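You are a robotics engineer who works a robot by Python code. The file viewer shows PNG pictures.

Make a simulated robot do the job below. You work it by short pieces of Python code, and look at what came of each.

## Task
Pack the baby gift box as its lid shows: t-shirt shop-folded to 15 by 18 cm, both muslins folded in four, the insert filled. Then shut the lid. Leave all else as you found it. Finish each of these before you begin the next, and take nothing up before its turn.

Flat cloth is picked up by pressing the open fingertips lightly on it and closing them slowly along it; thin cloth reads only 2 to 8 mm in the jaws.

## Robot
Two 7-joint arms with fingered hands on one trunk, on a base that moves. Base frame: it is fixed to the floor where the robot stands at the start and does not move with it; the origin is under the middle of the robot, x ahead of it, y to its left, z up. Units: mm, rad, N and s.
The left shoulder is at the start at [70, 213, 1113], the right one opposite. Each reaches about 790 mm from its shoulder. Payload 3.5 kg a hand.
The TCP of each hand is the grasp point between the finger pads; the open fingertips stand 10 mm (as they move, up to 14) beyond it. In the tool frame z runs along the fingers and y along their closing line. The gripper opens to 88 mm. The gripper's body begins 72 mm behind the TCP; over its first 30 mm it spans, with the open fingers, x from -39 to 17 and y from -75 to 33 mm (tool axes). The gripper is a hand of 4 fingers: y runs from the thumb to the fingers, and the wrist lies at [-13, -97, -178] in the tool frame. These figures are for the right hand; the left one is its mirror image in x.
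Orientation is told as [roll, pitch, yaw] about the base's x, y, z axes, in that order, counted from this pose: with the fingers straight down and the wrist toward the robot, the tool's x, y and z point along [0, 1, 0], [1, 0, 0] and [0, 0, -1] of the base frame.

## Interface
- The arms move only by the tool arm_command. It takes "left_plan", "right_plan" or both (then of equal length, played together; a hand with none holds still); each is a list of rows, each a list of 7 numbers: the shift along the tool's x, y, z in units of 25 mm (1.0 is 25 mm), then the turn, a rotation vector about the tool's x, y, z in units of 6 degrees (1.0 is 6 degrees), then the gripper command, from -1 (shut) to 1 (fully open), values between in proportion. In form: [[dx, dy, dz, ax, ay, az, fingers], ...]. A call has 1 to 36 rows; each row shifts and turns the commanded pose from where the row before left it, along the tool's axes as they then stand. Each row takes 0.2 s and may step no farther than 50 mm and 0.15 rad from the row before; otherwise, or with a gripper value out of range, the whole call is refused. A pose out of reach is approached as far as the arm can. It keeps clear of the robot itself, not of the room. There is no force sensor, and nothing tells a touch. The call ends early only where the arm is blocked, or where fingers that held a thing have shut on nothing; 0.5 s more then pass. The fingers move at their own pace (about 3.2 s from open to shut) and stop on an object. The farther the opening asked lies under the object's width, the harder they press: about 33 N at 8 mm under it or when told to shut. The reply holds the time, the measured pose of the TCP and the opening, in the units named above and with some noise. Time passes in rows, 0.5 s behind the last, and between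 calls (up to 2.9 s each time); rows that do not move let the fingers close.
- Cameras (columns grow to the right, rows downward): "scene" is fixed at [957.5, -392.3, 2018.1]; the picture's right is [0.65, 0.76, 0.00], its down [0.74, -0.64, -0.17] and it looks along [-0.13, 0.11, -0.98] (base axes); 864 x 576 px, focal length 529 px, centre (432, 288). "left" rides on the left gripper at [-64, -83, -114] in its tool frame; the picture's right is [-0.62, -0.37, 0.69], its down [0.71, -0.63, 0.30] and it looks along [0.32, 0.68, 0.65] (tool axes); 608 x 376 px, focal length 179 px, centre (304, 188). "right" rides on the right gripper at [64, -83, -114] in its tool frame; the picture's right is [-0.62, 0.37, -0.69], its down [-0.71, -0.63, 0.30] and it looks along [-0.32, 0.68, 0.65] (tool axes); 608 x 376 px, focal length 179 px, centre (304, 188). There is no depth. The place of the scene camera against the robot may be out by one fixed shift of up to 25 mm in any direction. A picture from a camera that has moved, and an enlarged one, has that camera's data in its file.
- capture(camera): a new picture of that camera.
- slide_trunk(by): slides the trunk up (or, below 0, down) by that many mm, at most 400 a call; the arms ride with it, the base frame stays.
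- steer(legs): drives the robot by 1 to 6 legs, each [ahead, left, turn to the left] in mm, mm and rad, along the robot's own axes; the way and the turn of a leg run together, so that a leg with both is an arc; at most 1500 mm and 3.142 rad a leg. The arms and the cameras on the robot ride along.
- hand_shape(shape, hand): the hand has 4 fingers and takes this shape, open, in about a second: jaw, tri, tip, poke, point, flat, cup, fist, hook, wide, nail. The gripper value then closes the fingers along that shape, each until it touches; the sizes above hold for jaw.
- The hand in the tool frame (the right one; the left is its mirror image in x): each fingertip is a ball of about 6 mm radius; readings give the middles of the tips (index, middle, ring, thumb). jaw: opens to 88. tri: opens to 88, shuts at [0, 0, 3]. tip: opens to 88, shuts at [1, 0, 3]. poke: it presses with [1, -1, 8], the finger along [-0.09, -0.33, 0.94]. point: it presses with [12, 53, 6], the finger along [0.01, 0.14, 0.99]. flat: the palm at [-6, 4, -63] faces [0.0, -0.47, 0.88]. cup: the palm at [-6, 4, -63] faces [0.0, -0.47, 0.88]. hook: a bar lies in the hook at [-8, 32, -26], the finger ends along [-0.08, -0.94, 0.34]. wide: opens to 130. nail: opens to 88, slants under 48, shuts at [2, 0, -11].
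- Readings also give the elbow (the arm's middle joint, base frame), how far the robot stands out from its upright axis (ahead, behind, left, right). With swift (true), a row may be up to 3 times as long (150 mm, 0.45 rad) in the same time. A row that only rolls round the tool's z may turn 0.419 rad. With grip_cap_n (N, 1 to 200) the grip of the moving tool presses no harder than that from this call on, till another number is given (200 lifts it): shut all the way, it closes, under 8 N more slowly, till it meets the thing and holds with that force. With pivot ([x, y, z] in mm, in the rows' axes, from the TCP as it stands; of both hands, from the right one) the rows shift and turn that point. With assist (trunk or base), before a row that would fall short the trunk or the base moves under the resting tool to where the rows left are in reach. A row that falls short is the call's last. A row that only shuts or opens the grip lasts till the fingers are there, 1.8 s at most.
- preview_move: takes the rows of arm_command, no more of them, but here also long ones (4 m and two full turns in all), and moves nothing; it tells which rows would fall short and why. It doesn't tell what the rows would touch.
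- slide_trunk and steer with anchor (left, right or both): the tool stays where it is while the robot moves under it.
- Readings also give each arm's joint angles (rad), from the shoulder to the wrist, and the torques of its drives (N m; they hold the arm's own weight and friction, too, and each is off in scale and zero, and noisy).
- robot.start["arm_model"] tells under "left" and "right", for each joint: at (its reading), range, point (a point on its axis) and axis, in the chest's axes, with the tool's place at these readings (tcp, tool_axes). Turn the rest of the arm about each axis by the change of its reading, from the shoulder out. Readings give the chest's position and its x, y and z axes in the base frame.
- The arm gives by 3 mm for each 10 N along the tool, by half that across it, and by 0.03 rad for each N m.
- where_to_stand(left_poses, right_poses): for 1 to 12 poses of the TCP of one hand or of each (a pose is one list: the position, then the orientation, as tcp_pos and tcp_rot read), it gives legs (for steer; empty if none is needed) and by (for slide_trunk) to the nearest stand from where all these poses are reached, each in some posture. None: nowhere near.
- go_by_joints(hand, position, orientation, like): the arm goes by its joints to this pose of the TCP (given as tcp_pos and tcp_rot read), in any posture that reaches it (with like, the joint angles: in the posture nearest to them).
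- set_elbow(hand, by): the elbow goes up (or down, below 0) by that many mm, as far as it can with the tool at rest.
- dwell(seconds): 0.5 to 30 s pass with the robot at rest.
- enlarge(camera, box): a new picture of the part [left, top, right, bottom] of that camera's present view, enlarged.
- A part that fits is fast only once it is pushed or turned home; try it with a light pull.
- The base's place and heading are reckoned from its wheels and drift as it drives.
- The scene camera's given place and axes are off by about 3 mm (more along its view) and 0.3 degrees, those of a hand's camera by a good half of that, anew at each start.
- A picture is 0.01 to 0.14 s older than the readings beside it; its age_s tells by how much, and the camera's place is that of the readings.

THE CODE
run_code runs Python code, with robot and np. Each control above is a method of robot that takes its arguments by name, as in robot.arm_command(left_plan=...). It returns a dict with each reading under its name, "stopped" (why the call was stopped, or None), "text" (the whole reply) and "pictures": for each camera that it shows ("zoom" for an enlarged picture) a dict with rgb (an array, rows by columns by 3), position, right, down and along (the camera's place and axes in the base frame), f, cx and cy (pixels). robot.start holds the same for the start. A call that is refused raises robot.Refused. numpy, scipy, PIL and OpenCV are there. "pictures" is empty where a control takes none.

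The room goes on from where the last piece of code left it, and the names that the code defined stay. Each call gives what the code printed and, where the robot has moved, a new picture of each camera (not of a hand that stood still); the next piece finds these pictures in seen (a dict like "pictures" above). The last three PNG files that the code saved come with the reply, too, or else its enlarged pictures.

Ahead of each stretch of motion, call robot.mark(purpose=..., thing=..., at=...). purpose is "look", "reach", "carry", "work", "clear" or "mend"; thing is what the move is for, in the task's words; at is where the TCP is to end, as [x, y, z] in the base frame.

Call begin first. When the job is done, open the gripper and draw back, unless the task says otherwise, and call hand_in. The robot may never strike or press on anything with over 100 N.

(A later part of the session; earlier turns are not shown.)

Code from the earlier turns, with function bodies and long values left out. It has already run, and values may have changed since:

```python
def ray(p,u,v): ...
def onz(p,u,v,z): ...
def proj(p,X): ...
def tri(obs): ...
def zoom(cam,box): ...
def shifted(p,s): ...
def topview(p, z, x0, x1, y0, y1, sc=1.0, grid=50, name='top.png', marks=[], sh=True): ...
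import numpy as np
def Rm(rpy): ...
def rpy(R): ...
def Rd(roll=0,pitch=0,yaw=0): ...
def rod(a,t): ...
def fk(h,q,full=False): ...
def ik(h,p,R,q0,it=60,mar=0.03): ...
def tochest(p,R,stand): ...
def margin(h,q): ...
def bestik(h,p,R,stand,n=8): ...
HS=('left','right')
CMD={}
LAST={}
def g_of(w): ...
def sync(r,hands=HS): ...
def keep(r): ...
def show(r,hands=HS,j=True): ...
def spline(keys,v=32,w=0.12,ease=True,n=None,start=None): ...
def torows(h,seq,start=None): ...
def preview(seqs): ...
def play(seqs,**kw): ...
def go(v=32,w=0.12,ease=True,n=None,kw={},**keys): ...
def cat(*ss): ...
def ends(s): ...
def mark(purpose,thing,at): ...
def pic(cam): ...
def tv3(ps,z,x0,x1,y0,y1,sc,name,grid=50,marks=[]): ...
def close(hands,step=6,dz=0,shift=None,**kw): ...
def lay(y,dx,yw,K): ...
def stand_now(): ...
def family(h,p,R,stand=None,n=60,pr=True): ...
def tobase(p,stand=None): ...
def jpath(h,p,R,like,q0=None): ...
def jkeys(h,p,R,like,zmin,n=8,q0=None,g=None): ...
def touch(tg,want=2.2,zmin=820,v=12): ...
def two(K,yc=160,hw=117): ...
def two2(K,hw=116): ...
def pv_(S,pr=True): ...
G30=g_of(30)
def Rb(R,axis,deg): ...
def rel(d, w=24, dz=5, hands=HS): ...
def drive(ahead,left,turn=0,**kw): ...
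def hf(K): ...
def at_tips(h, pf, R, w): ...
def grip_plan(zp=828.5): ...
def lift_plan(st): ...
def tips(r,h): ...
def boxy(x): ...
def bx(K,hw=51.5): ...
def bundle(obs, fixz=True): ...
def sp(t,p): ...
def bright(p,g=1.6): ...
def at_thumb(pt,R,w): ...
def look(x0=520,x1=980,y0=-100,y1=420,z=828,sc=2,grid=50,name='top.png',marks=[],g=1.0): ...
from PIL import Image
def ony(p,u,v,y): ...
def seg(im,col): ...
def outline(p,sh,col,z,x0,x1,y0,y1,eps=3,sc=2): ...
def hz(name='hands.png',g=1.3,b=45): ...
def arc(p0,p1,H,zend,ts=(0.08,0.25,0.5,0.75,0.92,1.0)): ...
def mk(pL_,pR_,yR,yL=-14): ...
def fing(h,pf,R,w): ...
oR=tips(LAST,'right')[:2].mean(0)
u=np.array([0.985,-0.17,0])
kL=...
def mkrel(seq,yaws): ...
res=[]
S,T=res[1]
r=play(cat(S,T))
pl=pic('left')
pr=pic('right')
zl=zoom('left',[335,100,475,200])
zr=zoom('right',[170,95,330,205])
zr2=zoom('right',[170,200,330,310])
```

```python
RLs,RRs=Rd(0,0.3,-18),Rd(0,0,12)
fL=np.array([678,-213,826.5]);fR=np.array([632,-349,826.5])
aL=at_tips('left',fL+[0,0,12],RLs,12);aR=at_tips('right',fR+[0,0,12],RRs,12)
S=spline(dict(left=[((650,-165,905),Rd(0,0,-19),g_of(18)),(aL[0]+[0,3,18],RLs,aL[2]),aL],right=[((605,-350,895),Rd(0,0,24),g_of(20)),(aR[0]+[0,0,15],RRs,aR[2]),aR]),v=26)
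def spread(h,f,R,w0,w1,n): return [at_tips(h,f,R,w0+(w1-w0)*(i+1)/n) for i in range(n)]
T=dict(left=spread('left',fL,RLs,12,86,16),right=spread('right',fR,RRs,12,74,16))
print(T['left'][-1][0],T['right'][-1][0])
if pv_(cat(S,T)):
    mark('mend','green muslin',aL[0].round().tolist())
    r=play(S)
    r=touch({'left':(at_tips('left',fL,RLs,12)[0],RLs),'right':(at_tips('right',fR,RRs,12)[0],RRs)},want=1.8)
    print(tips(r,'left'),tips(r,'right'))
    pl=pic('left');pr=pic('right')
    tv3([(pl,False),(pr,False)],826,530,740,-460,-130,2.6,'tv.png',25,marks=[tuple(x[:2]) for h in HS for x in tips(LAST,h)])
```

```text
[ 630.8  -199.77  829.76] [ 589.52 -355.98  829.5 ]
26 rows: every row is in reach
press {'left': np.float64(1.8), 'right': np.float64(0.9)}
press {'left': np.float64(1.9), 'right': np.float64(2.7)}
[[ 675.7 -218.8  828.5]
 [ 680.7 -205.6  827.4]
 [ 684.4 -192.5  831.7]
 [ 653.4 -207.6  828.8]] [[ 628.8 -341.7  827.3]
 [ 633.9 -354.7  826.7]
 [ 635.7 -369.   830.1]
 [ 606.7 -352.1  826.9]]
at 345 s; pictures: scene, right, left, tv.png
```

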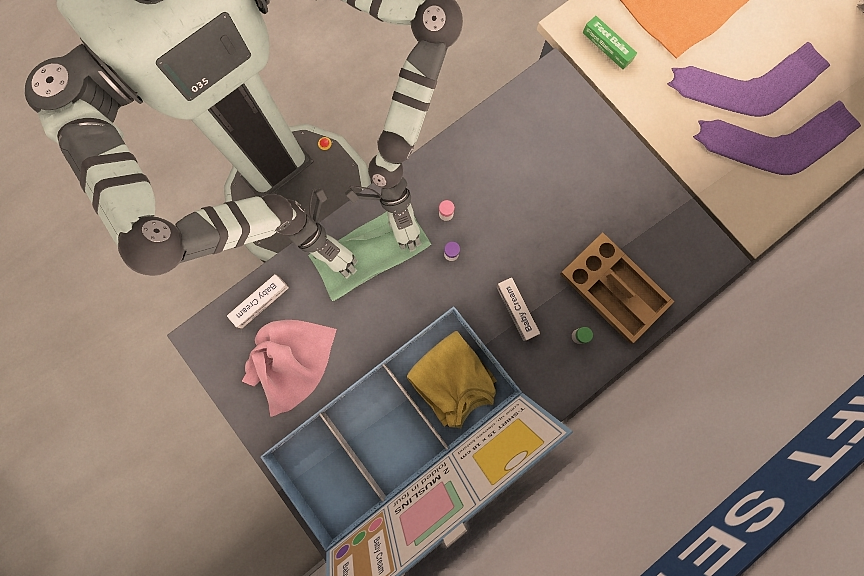

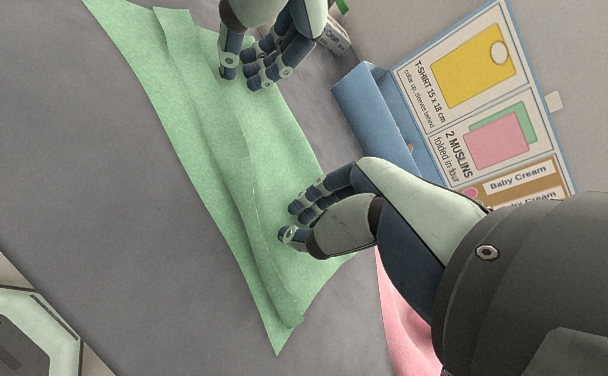

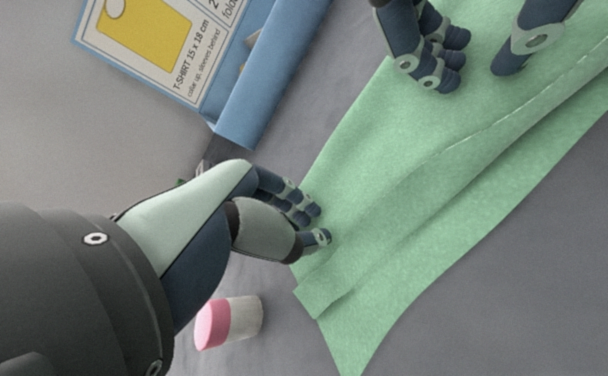

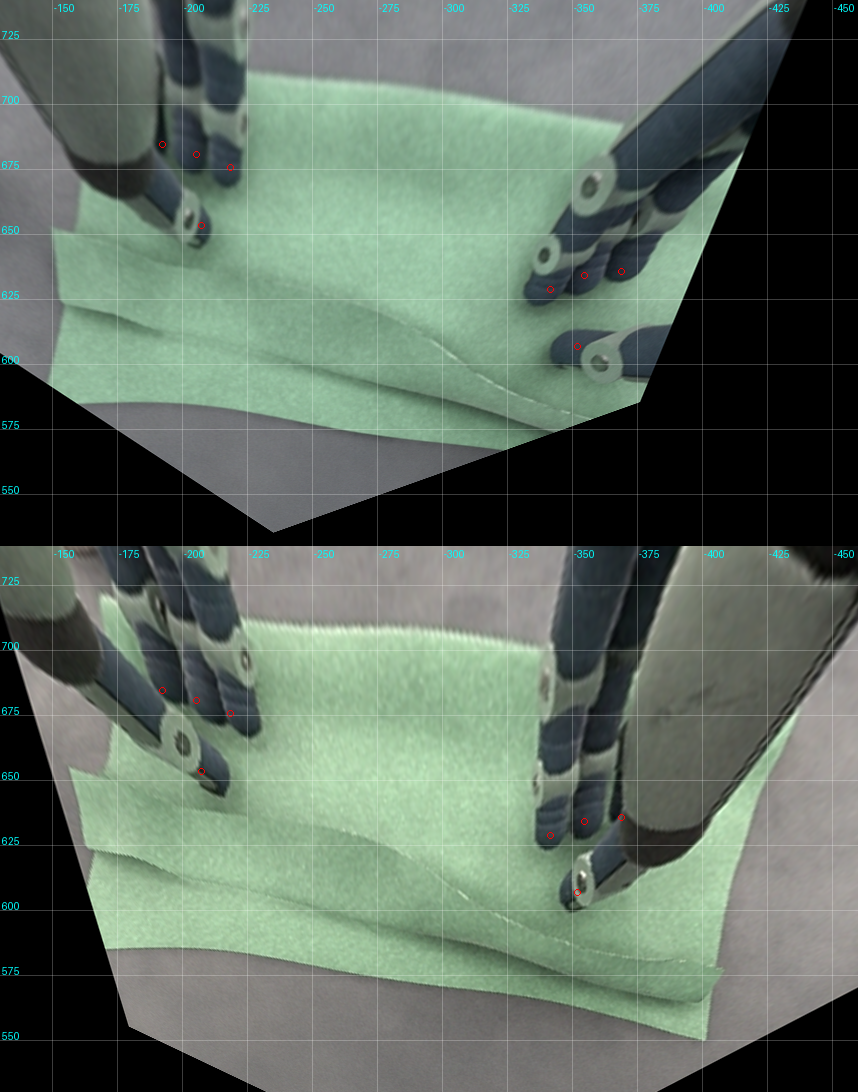

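```python
fL2=CMD['left'][0]+CMD['left'][1]@np.array([2,12,3.]);fR2=CMD['right'][0]+CMD['right'][1]@np.array([-2,12,3.])
RLs,RRs=Rd(0,0.7,-18),Rd(0,1.2,12)
T=dict(left=spread('left',fL2,RLs,12,86,16),right=spread('right',fR2,RRs,12,76,16))
mark('mend','green muslin',T['left'][-1][0].round().tolist())
r=play(T)
print(tips(r,'left'),tips(r,'right'))
pl=pic('left');pr=pic('right')
tv3([(pl,False),(pr,False)],826,520,740,-460,-130,2.6,'tv.png',25,marks=[tuple(x[:2]) for h in HS for x in tips(LAST,h)])
a=look(500,750,-470,-120,z=826,sc=3,g=1.1,grid=25)
```

```text
[[ 675.5 -220.1  828.5]
 [ 683.4 -207.9  828.2]
 [ 684.5 -193.1  829.9]
 [ 582.6 -184.7  829.4]] [[ 630.3 -341.7  826.6]
 [ 635.8 -354.6  826.3]
 [ 635.9 -369.1  828.6]
 [ 544.6 -365.   827.5]]
at 349 s; pictures: scene, right, left, tv.png, top.png
```

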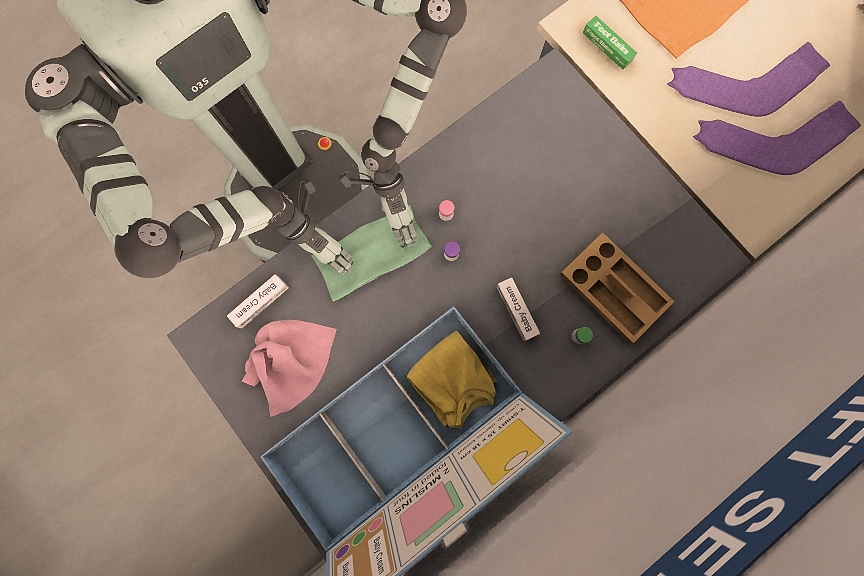

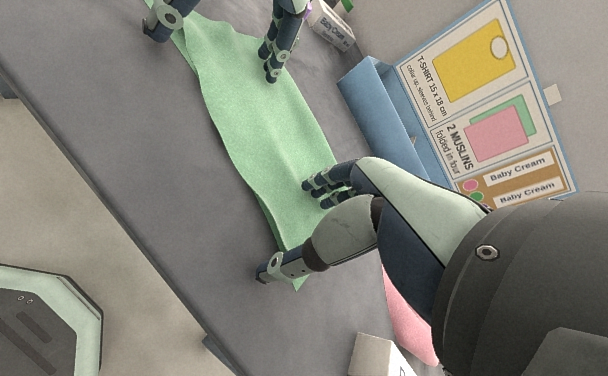

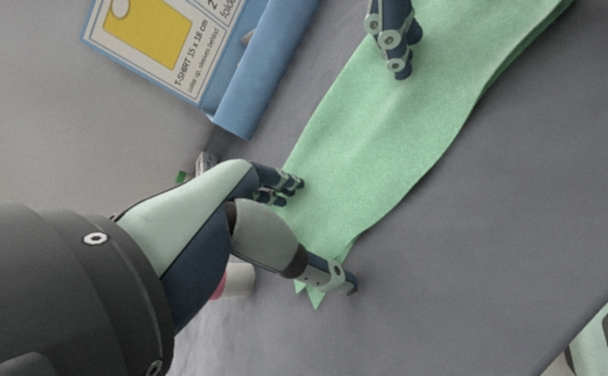

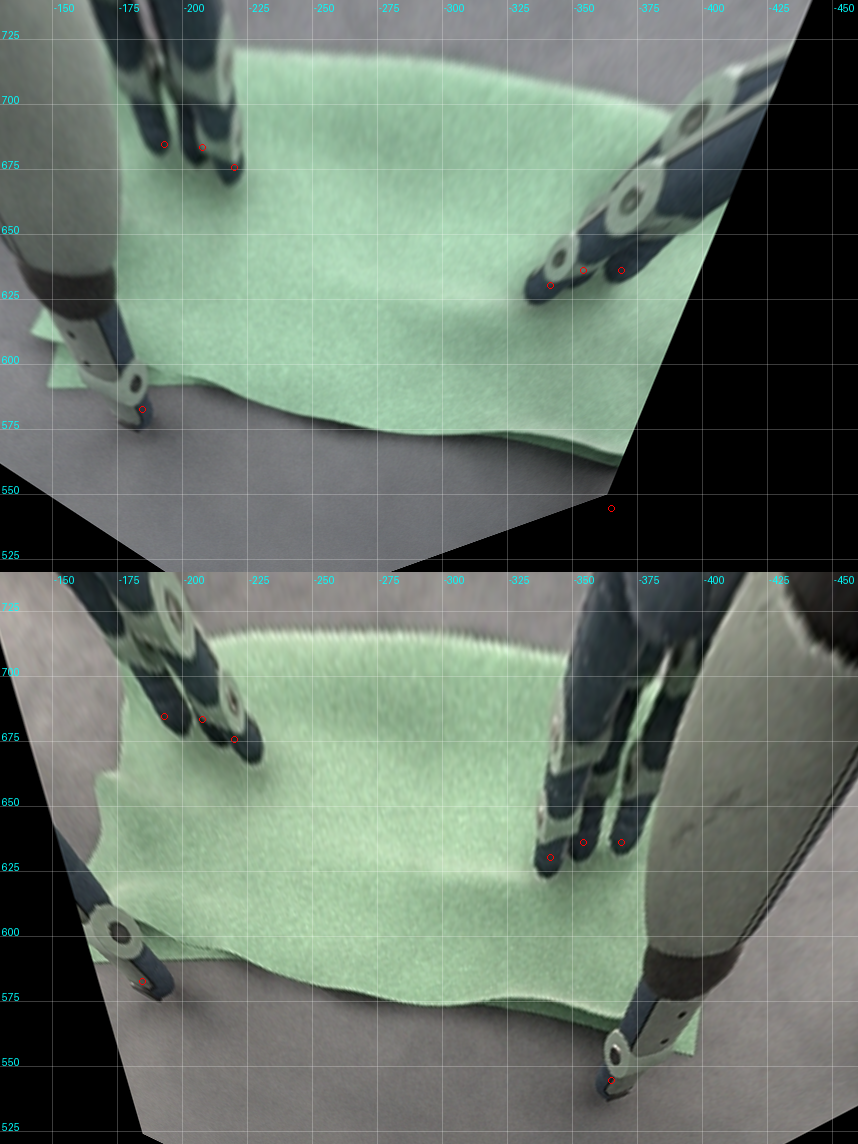

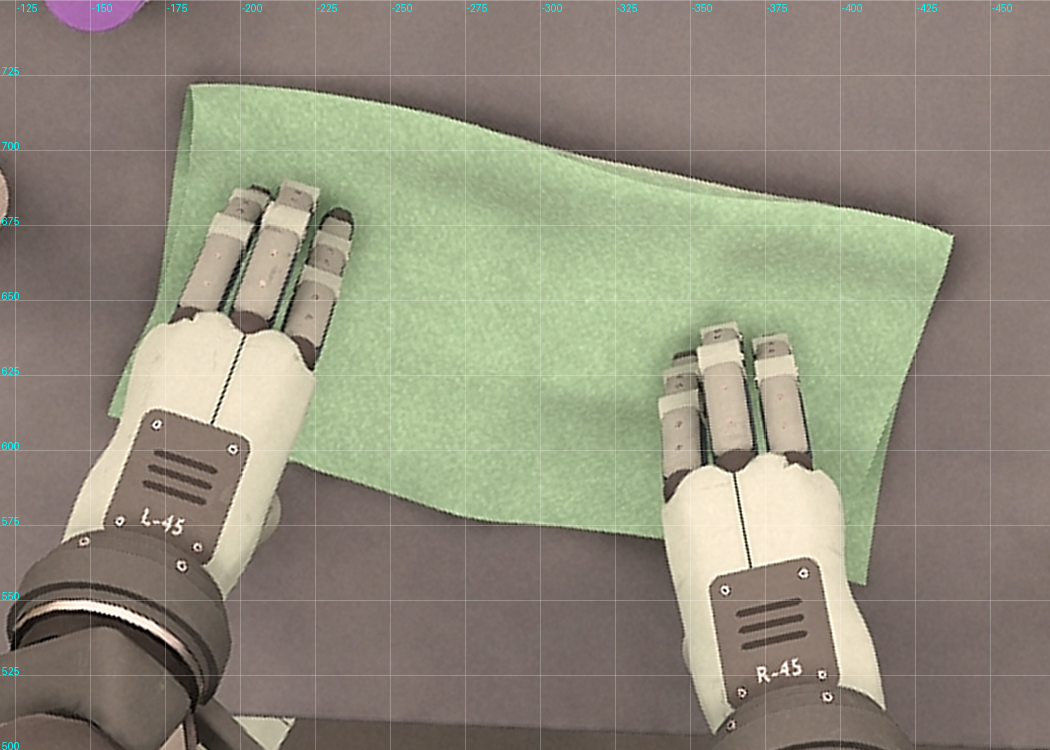

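```python
S=spline(dict(left=[(CMD['left'][0]+[0,0,25],RLs,g_of(86)),((628,-170,915),Rd(0,0,-20),g_of(70)),((610,-40,965),Rd(0,0,-25),g_of(50))],
 right=[(CMD['right'][0]+[0,0,25],RRs,g_of(72)),((595,-352,900),Rd(0,0,30),g_of(55)),((610,-320,925),Rd(0,0,62),g_of(34))]),v=30)
if pv_(S):
    mark('reach','green muslin',[655,-170,828])
    r=play(S)
    pl=pic('left');pr=pic('right')
    tv3([(pl,False),(pr,False)],826,520,740,-460,-130,2.6,'tv.png',25)
    a=look(500,750,-470,-120,z=826,sc=3.5,g=1.1,grid=25)
```

```text
10 rows: every row is in reach
at 352 s; pictures: scene, right, left, tv.png, top.png
```

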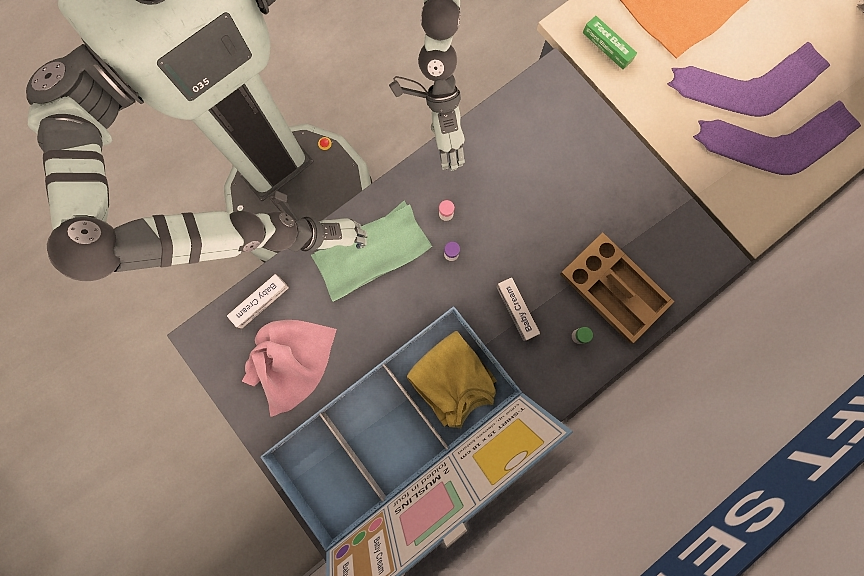

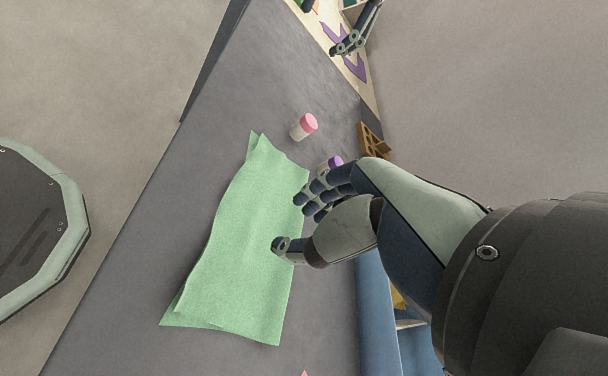

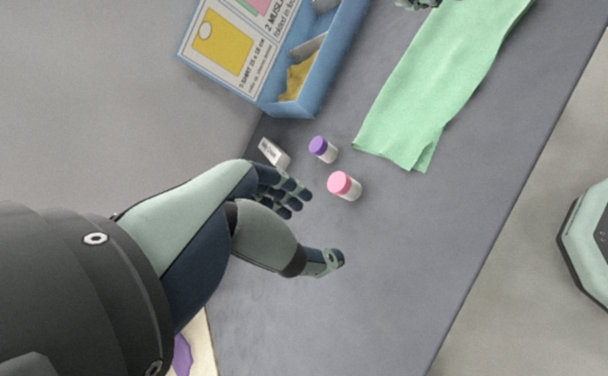

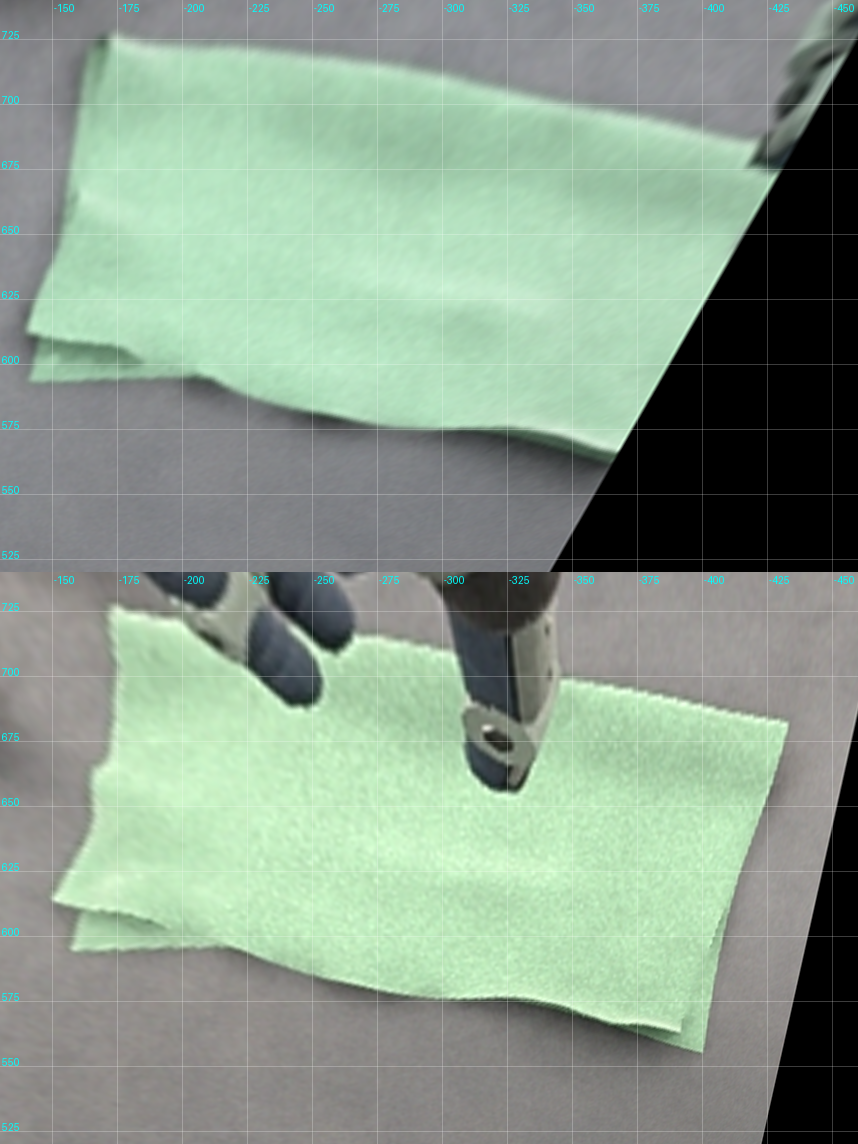

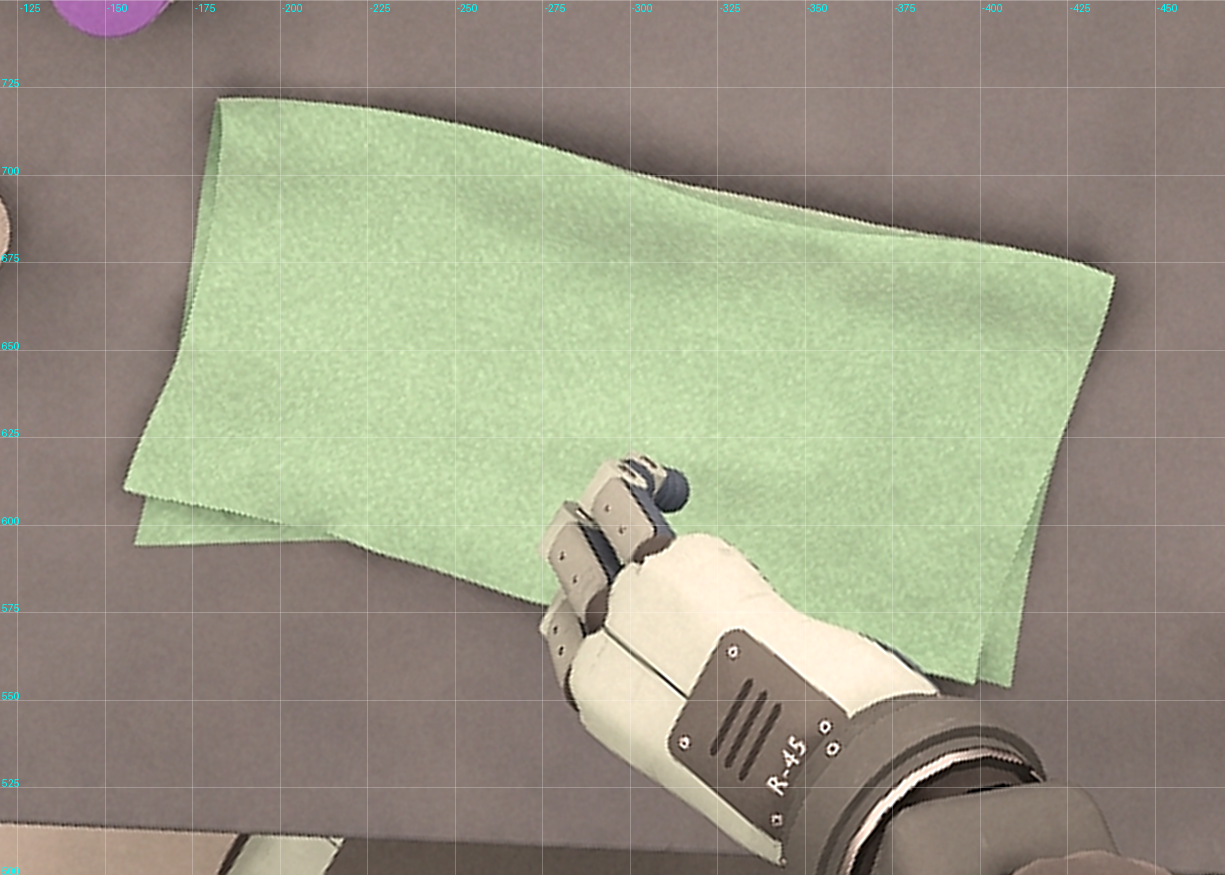

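```python
RG=Rd(0,-0.7,79.7)
pG=np.array([637,-290,826.5])
S=spline(dict(right=[(pG+[-6,-6,50],Rd(0,-0.7,76),g_of(36)),(pG+[0,0,18],RG,g_of(36))]),v=24)
if pv_(S):
    mark('reach','green muslin',pG.tolist())
    r=play(S)
    pr=pic('right')
    tv3([(pr,False)],825,520,740,-460,-130,3,'tv.png',25,marks=[tuple(x[:2]) for x in tips(LAST,'right')])
    print(tips(r,'right'),r['right_fingertips'])
    print(outline(pr,False,'green',825,520,740,-460,-130,2))
```

```text
6 rows: every row is in reach
[[ 635.8 -265.3  842.2]
 [ 650.2 -268.   843. ]
 [ 664.  -270.5  844. ]
 [ 632.8 -313.2  842.8]] [[5.7, 23.8, 3.0], [-8.9, 23.8, 2.3], [-23.0, 23.8, 1.3], [0.0, -23.8, 1.8]]
[[695, -384], [711, -303], [693, -308], [684, -308], [666, -315], [649, -315], [654, -303], [652, -296], [672, -287], [681, -279], [688, -285], [690, -274], [683, -274], [689, -272], [694, -261], [691, -264], [687, -259], [679, -261], [675, -257], [688, -239], [687, -234], [682, -236], [670, -257], [659, -262], [656, -257], [665, -239], [660, -239], [651, -256], [645, -258], [641, -253], [646, -241], [660, -235], [655, -231], [661, -230], [656, -225], [657, -217], [667, -202], [669, -205], [676, -191], [674, -190], [683, -173], [672, -175], [661, -163], [642, -168], [614, -151], [609, -161], [603, -163], [597, -161], [595, -164], [596, -218], [580, -270], [575, -334], [557, -396]]
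at 354 s; pictures: scene, right, tv.png
```

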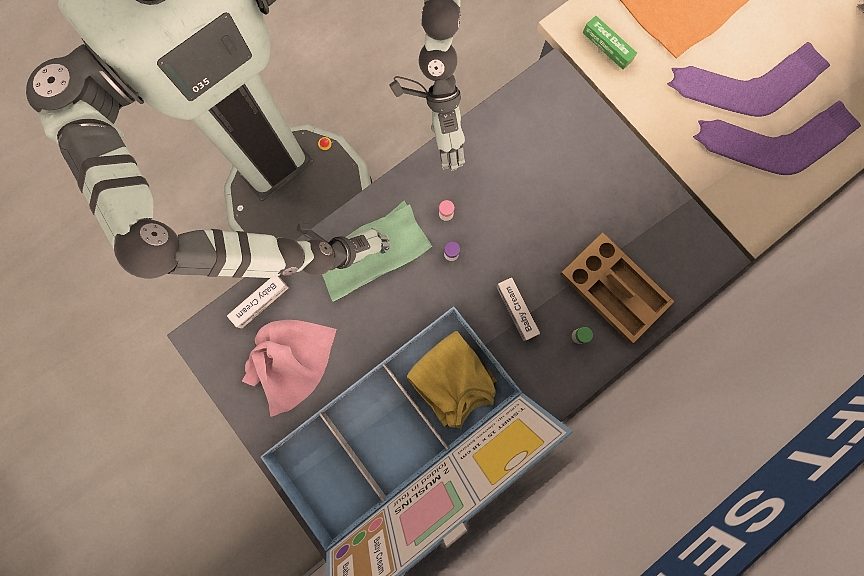

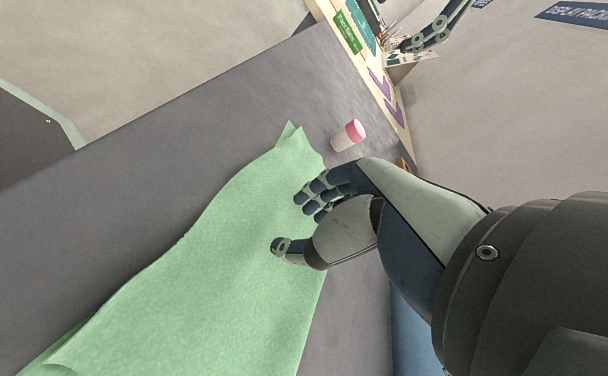

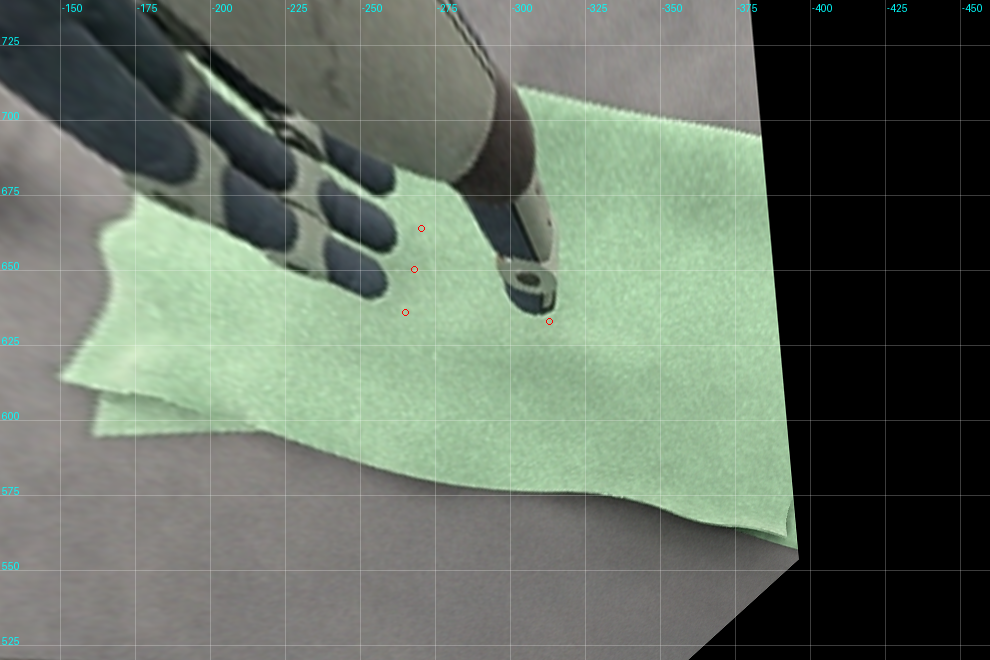

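```python
pG=np.array([638,-291.5,826.3])
r=touch({'right':(pG,RG)},want=2.6)
print(tips(r,'right'))
r=close(['right'],step=5)
print(r['right_gripper_width'],r['right_fingertips'])
pr=pic('right');pl=pic('left')
a=look(500,750,-470,-120,z=826,sc=3,g=1.1,grid=25)
zl=zoom('left',[330,0,560,190]);Image.fromarray(bright(zl,1.1)['rgb']).resize((1216,752),Image.LANCZOS).save('zl.png')
zr=zoom('right',[150,110,400,330]);Image.fromarray(bright(zr,1.0)['rgb']).resize((1216,752),Image.LANCZOS).save('zr.png')
```

```text
press {'right': np.float64(3.2)}
[[ 636.2 -266.3  826.8]
 [ 650.5 -268.9  827.6]
 [ 664.4 -271.5  828.6]
 [ 633.7 -315.7  827.2]]
7.5 [[4.1, 10.5, 2.2], [-8.6, 8.2, 2.4], [-23.1, 5.7, 0.0], [2.8, -1.6, -0.3]]
at 358 s; pictures: scene, right, top.png, zl.png, zr.png
```

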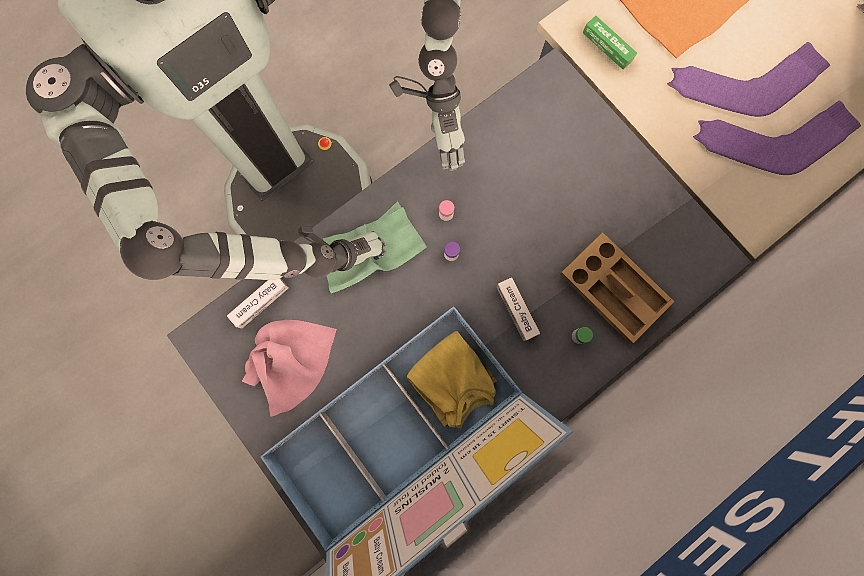

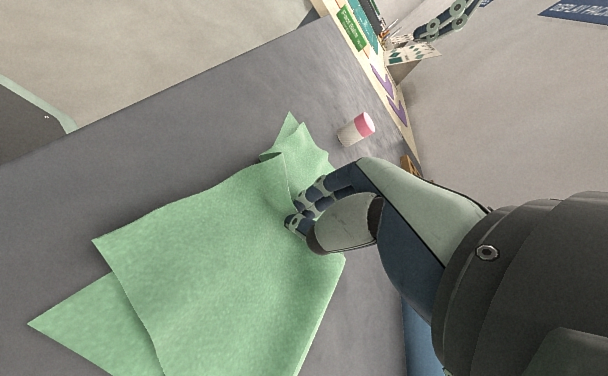

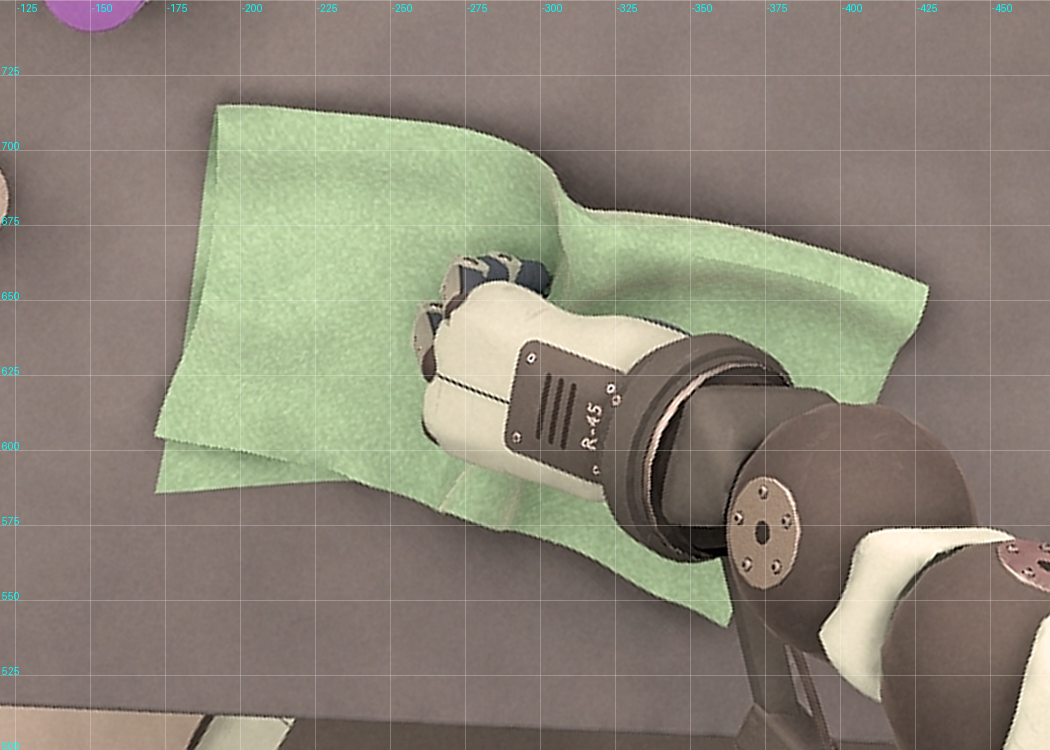

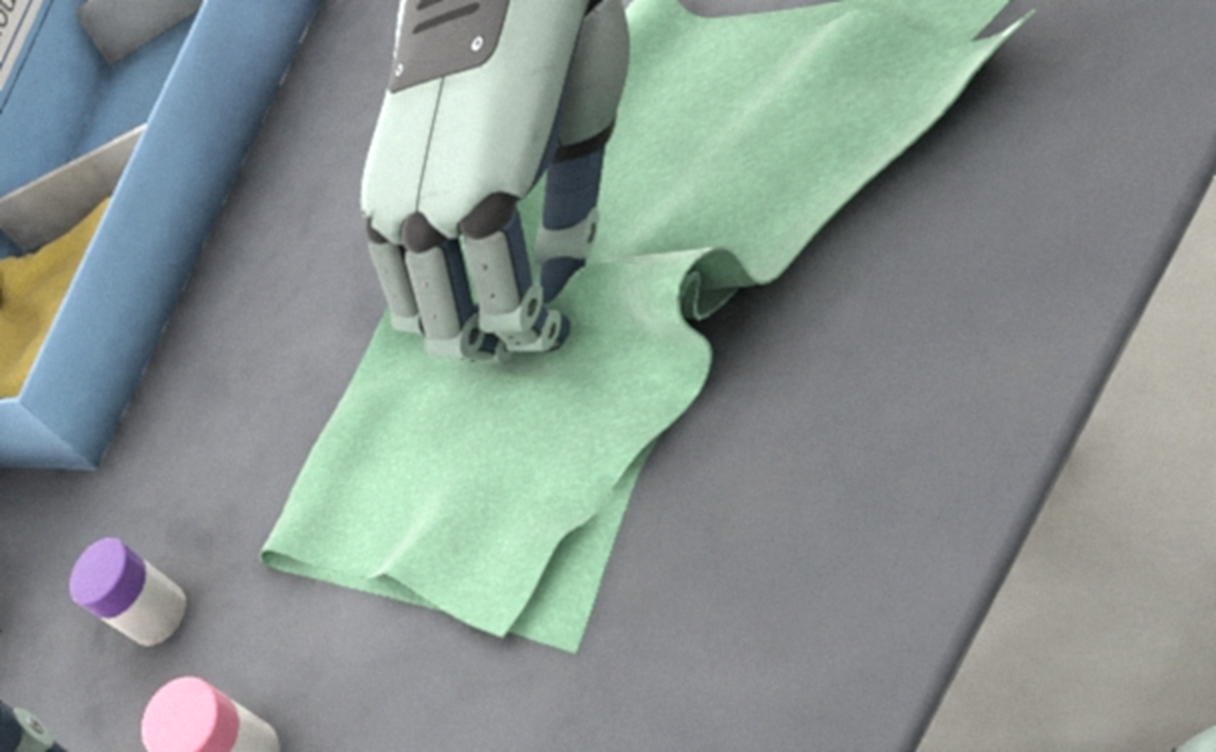

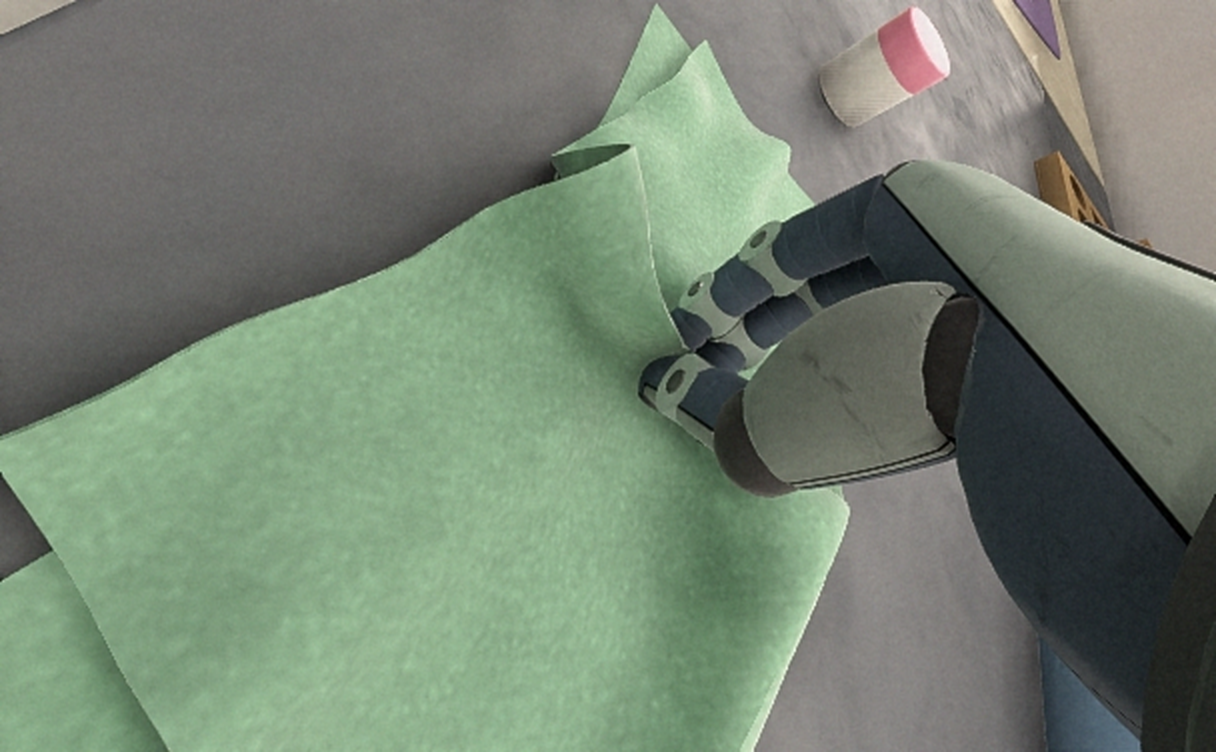

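```python
mark('work','green muslin',[638,-291,965])
r=go(v=14,right=[((638,-291.5,890),RG,-1)])
zl=zoom('left',[330,0,560,190]);a1=bright(zl,1.1)['rgb']
print(r['right_gripper_width'])
Image.fromarray(a1).resize((1216,752),Image.LANCZOS).save('zl.png')
zr=zoom('right',[120,110,400,376]);Image.fromarray(bright(zr,1.0)['rgb']).resize((1216,752),Image.LANCZOS).save('zr.png')
a=look(500,750,-470,-120,z=826,sc=3,g=1.1,grid=25)
```

```text
2.9
at 360 s; pictures: scene, right, zl.png, zr.png, top.png
```

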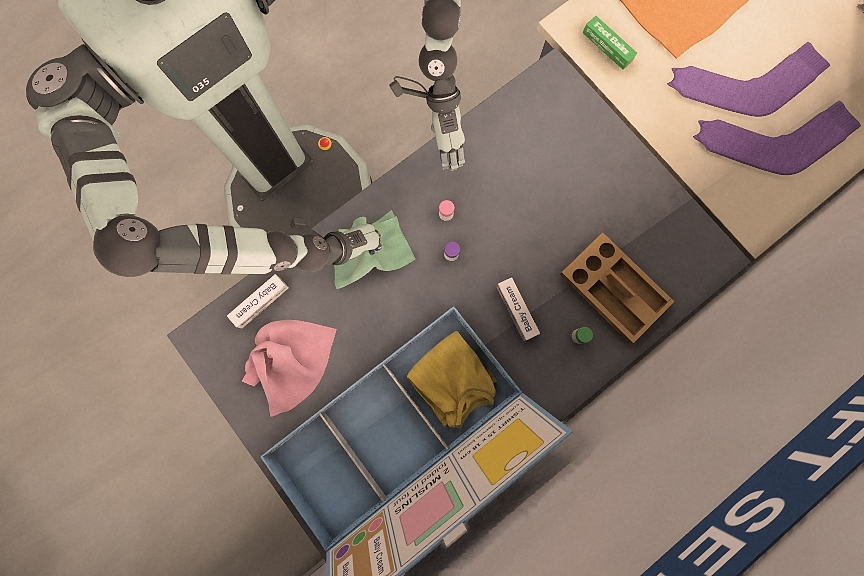

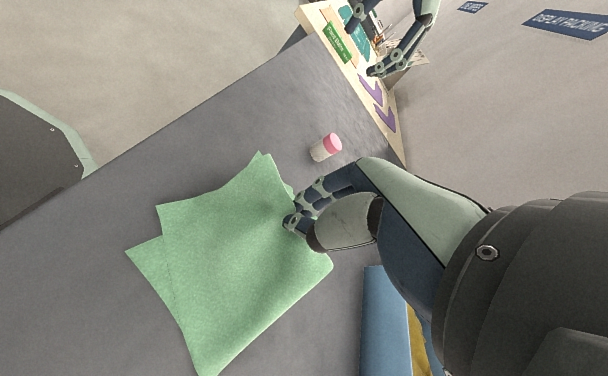

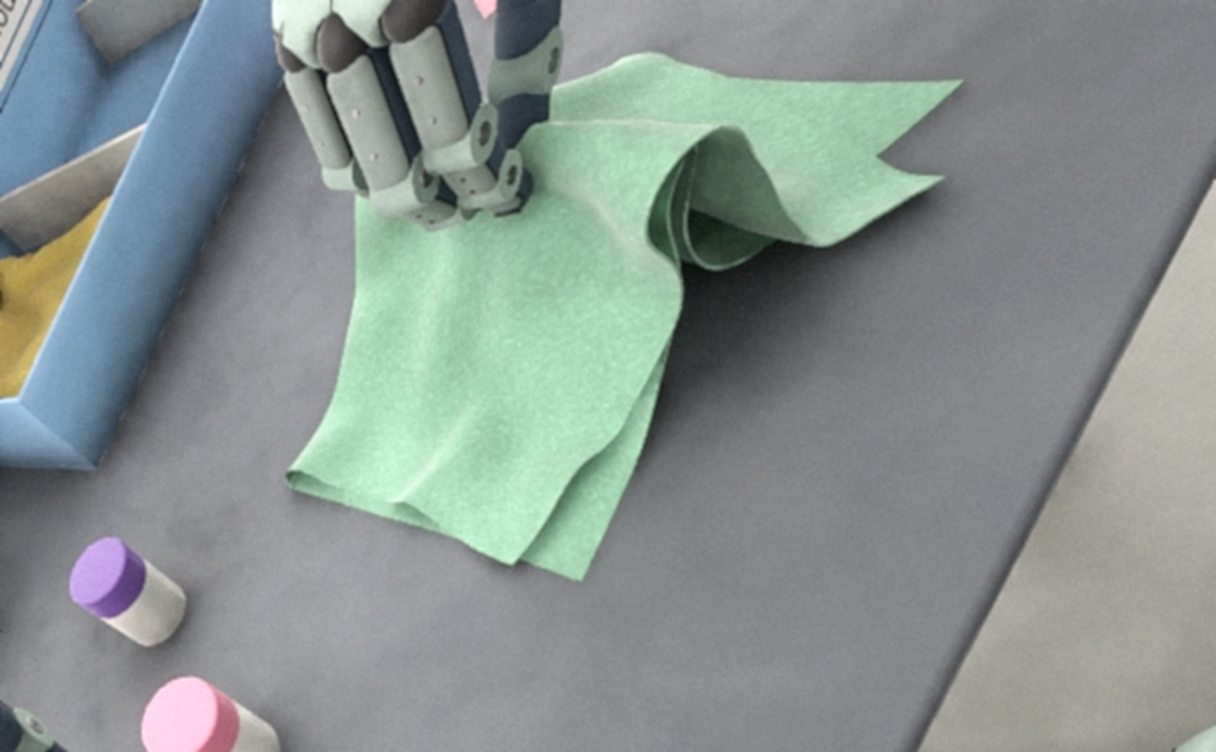

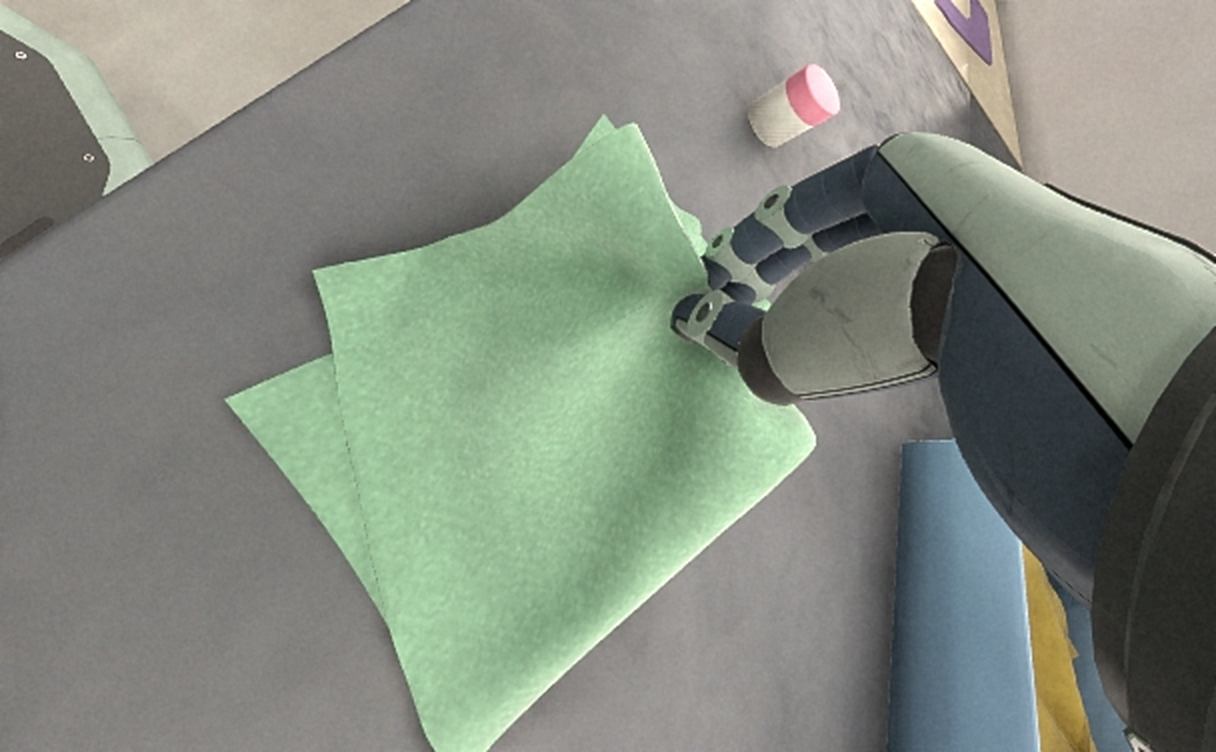

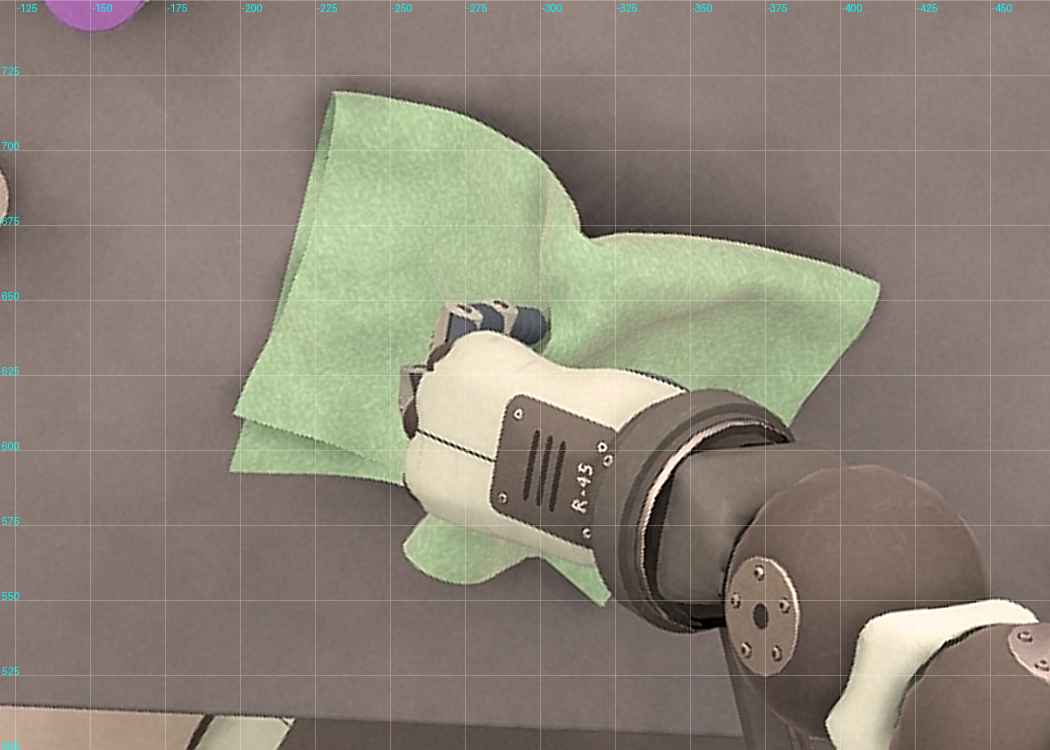

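```python
r=go(v=16,right=[((638,-291.5,985),RG,-1)])
print(r['right_gripper_width'])
pl=pic('left');Image.fromarray(bright(pl,1.1)['rgb']).resize((1216,752),Image.LANCZOS).save('zl.png')
zr=zoom('right',[120,110,400,376]);Image.fromarray(bright(zr,1.0)['rgb']).resize((1216,752),Image.LANCZOS).save('zr.png')
a=look(480,750,-470,-120,z=880,sc=3,g=1.1,grid=25)
```

```text
2.9
at 363 s; pictures: scene, right, zl.png, zr.png, top.png
```

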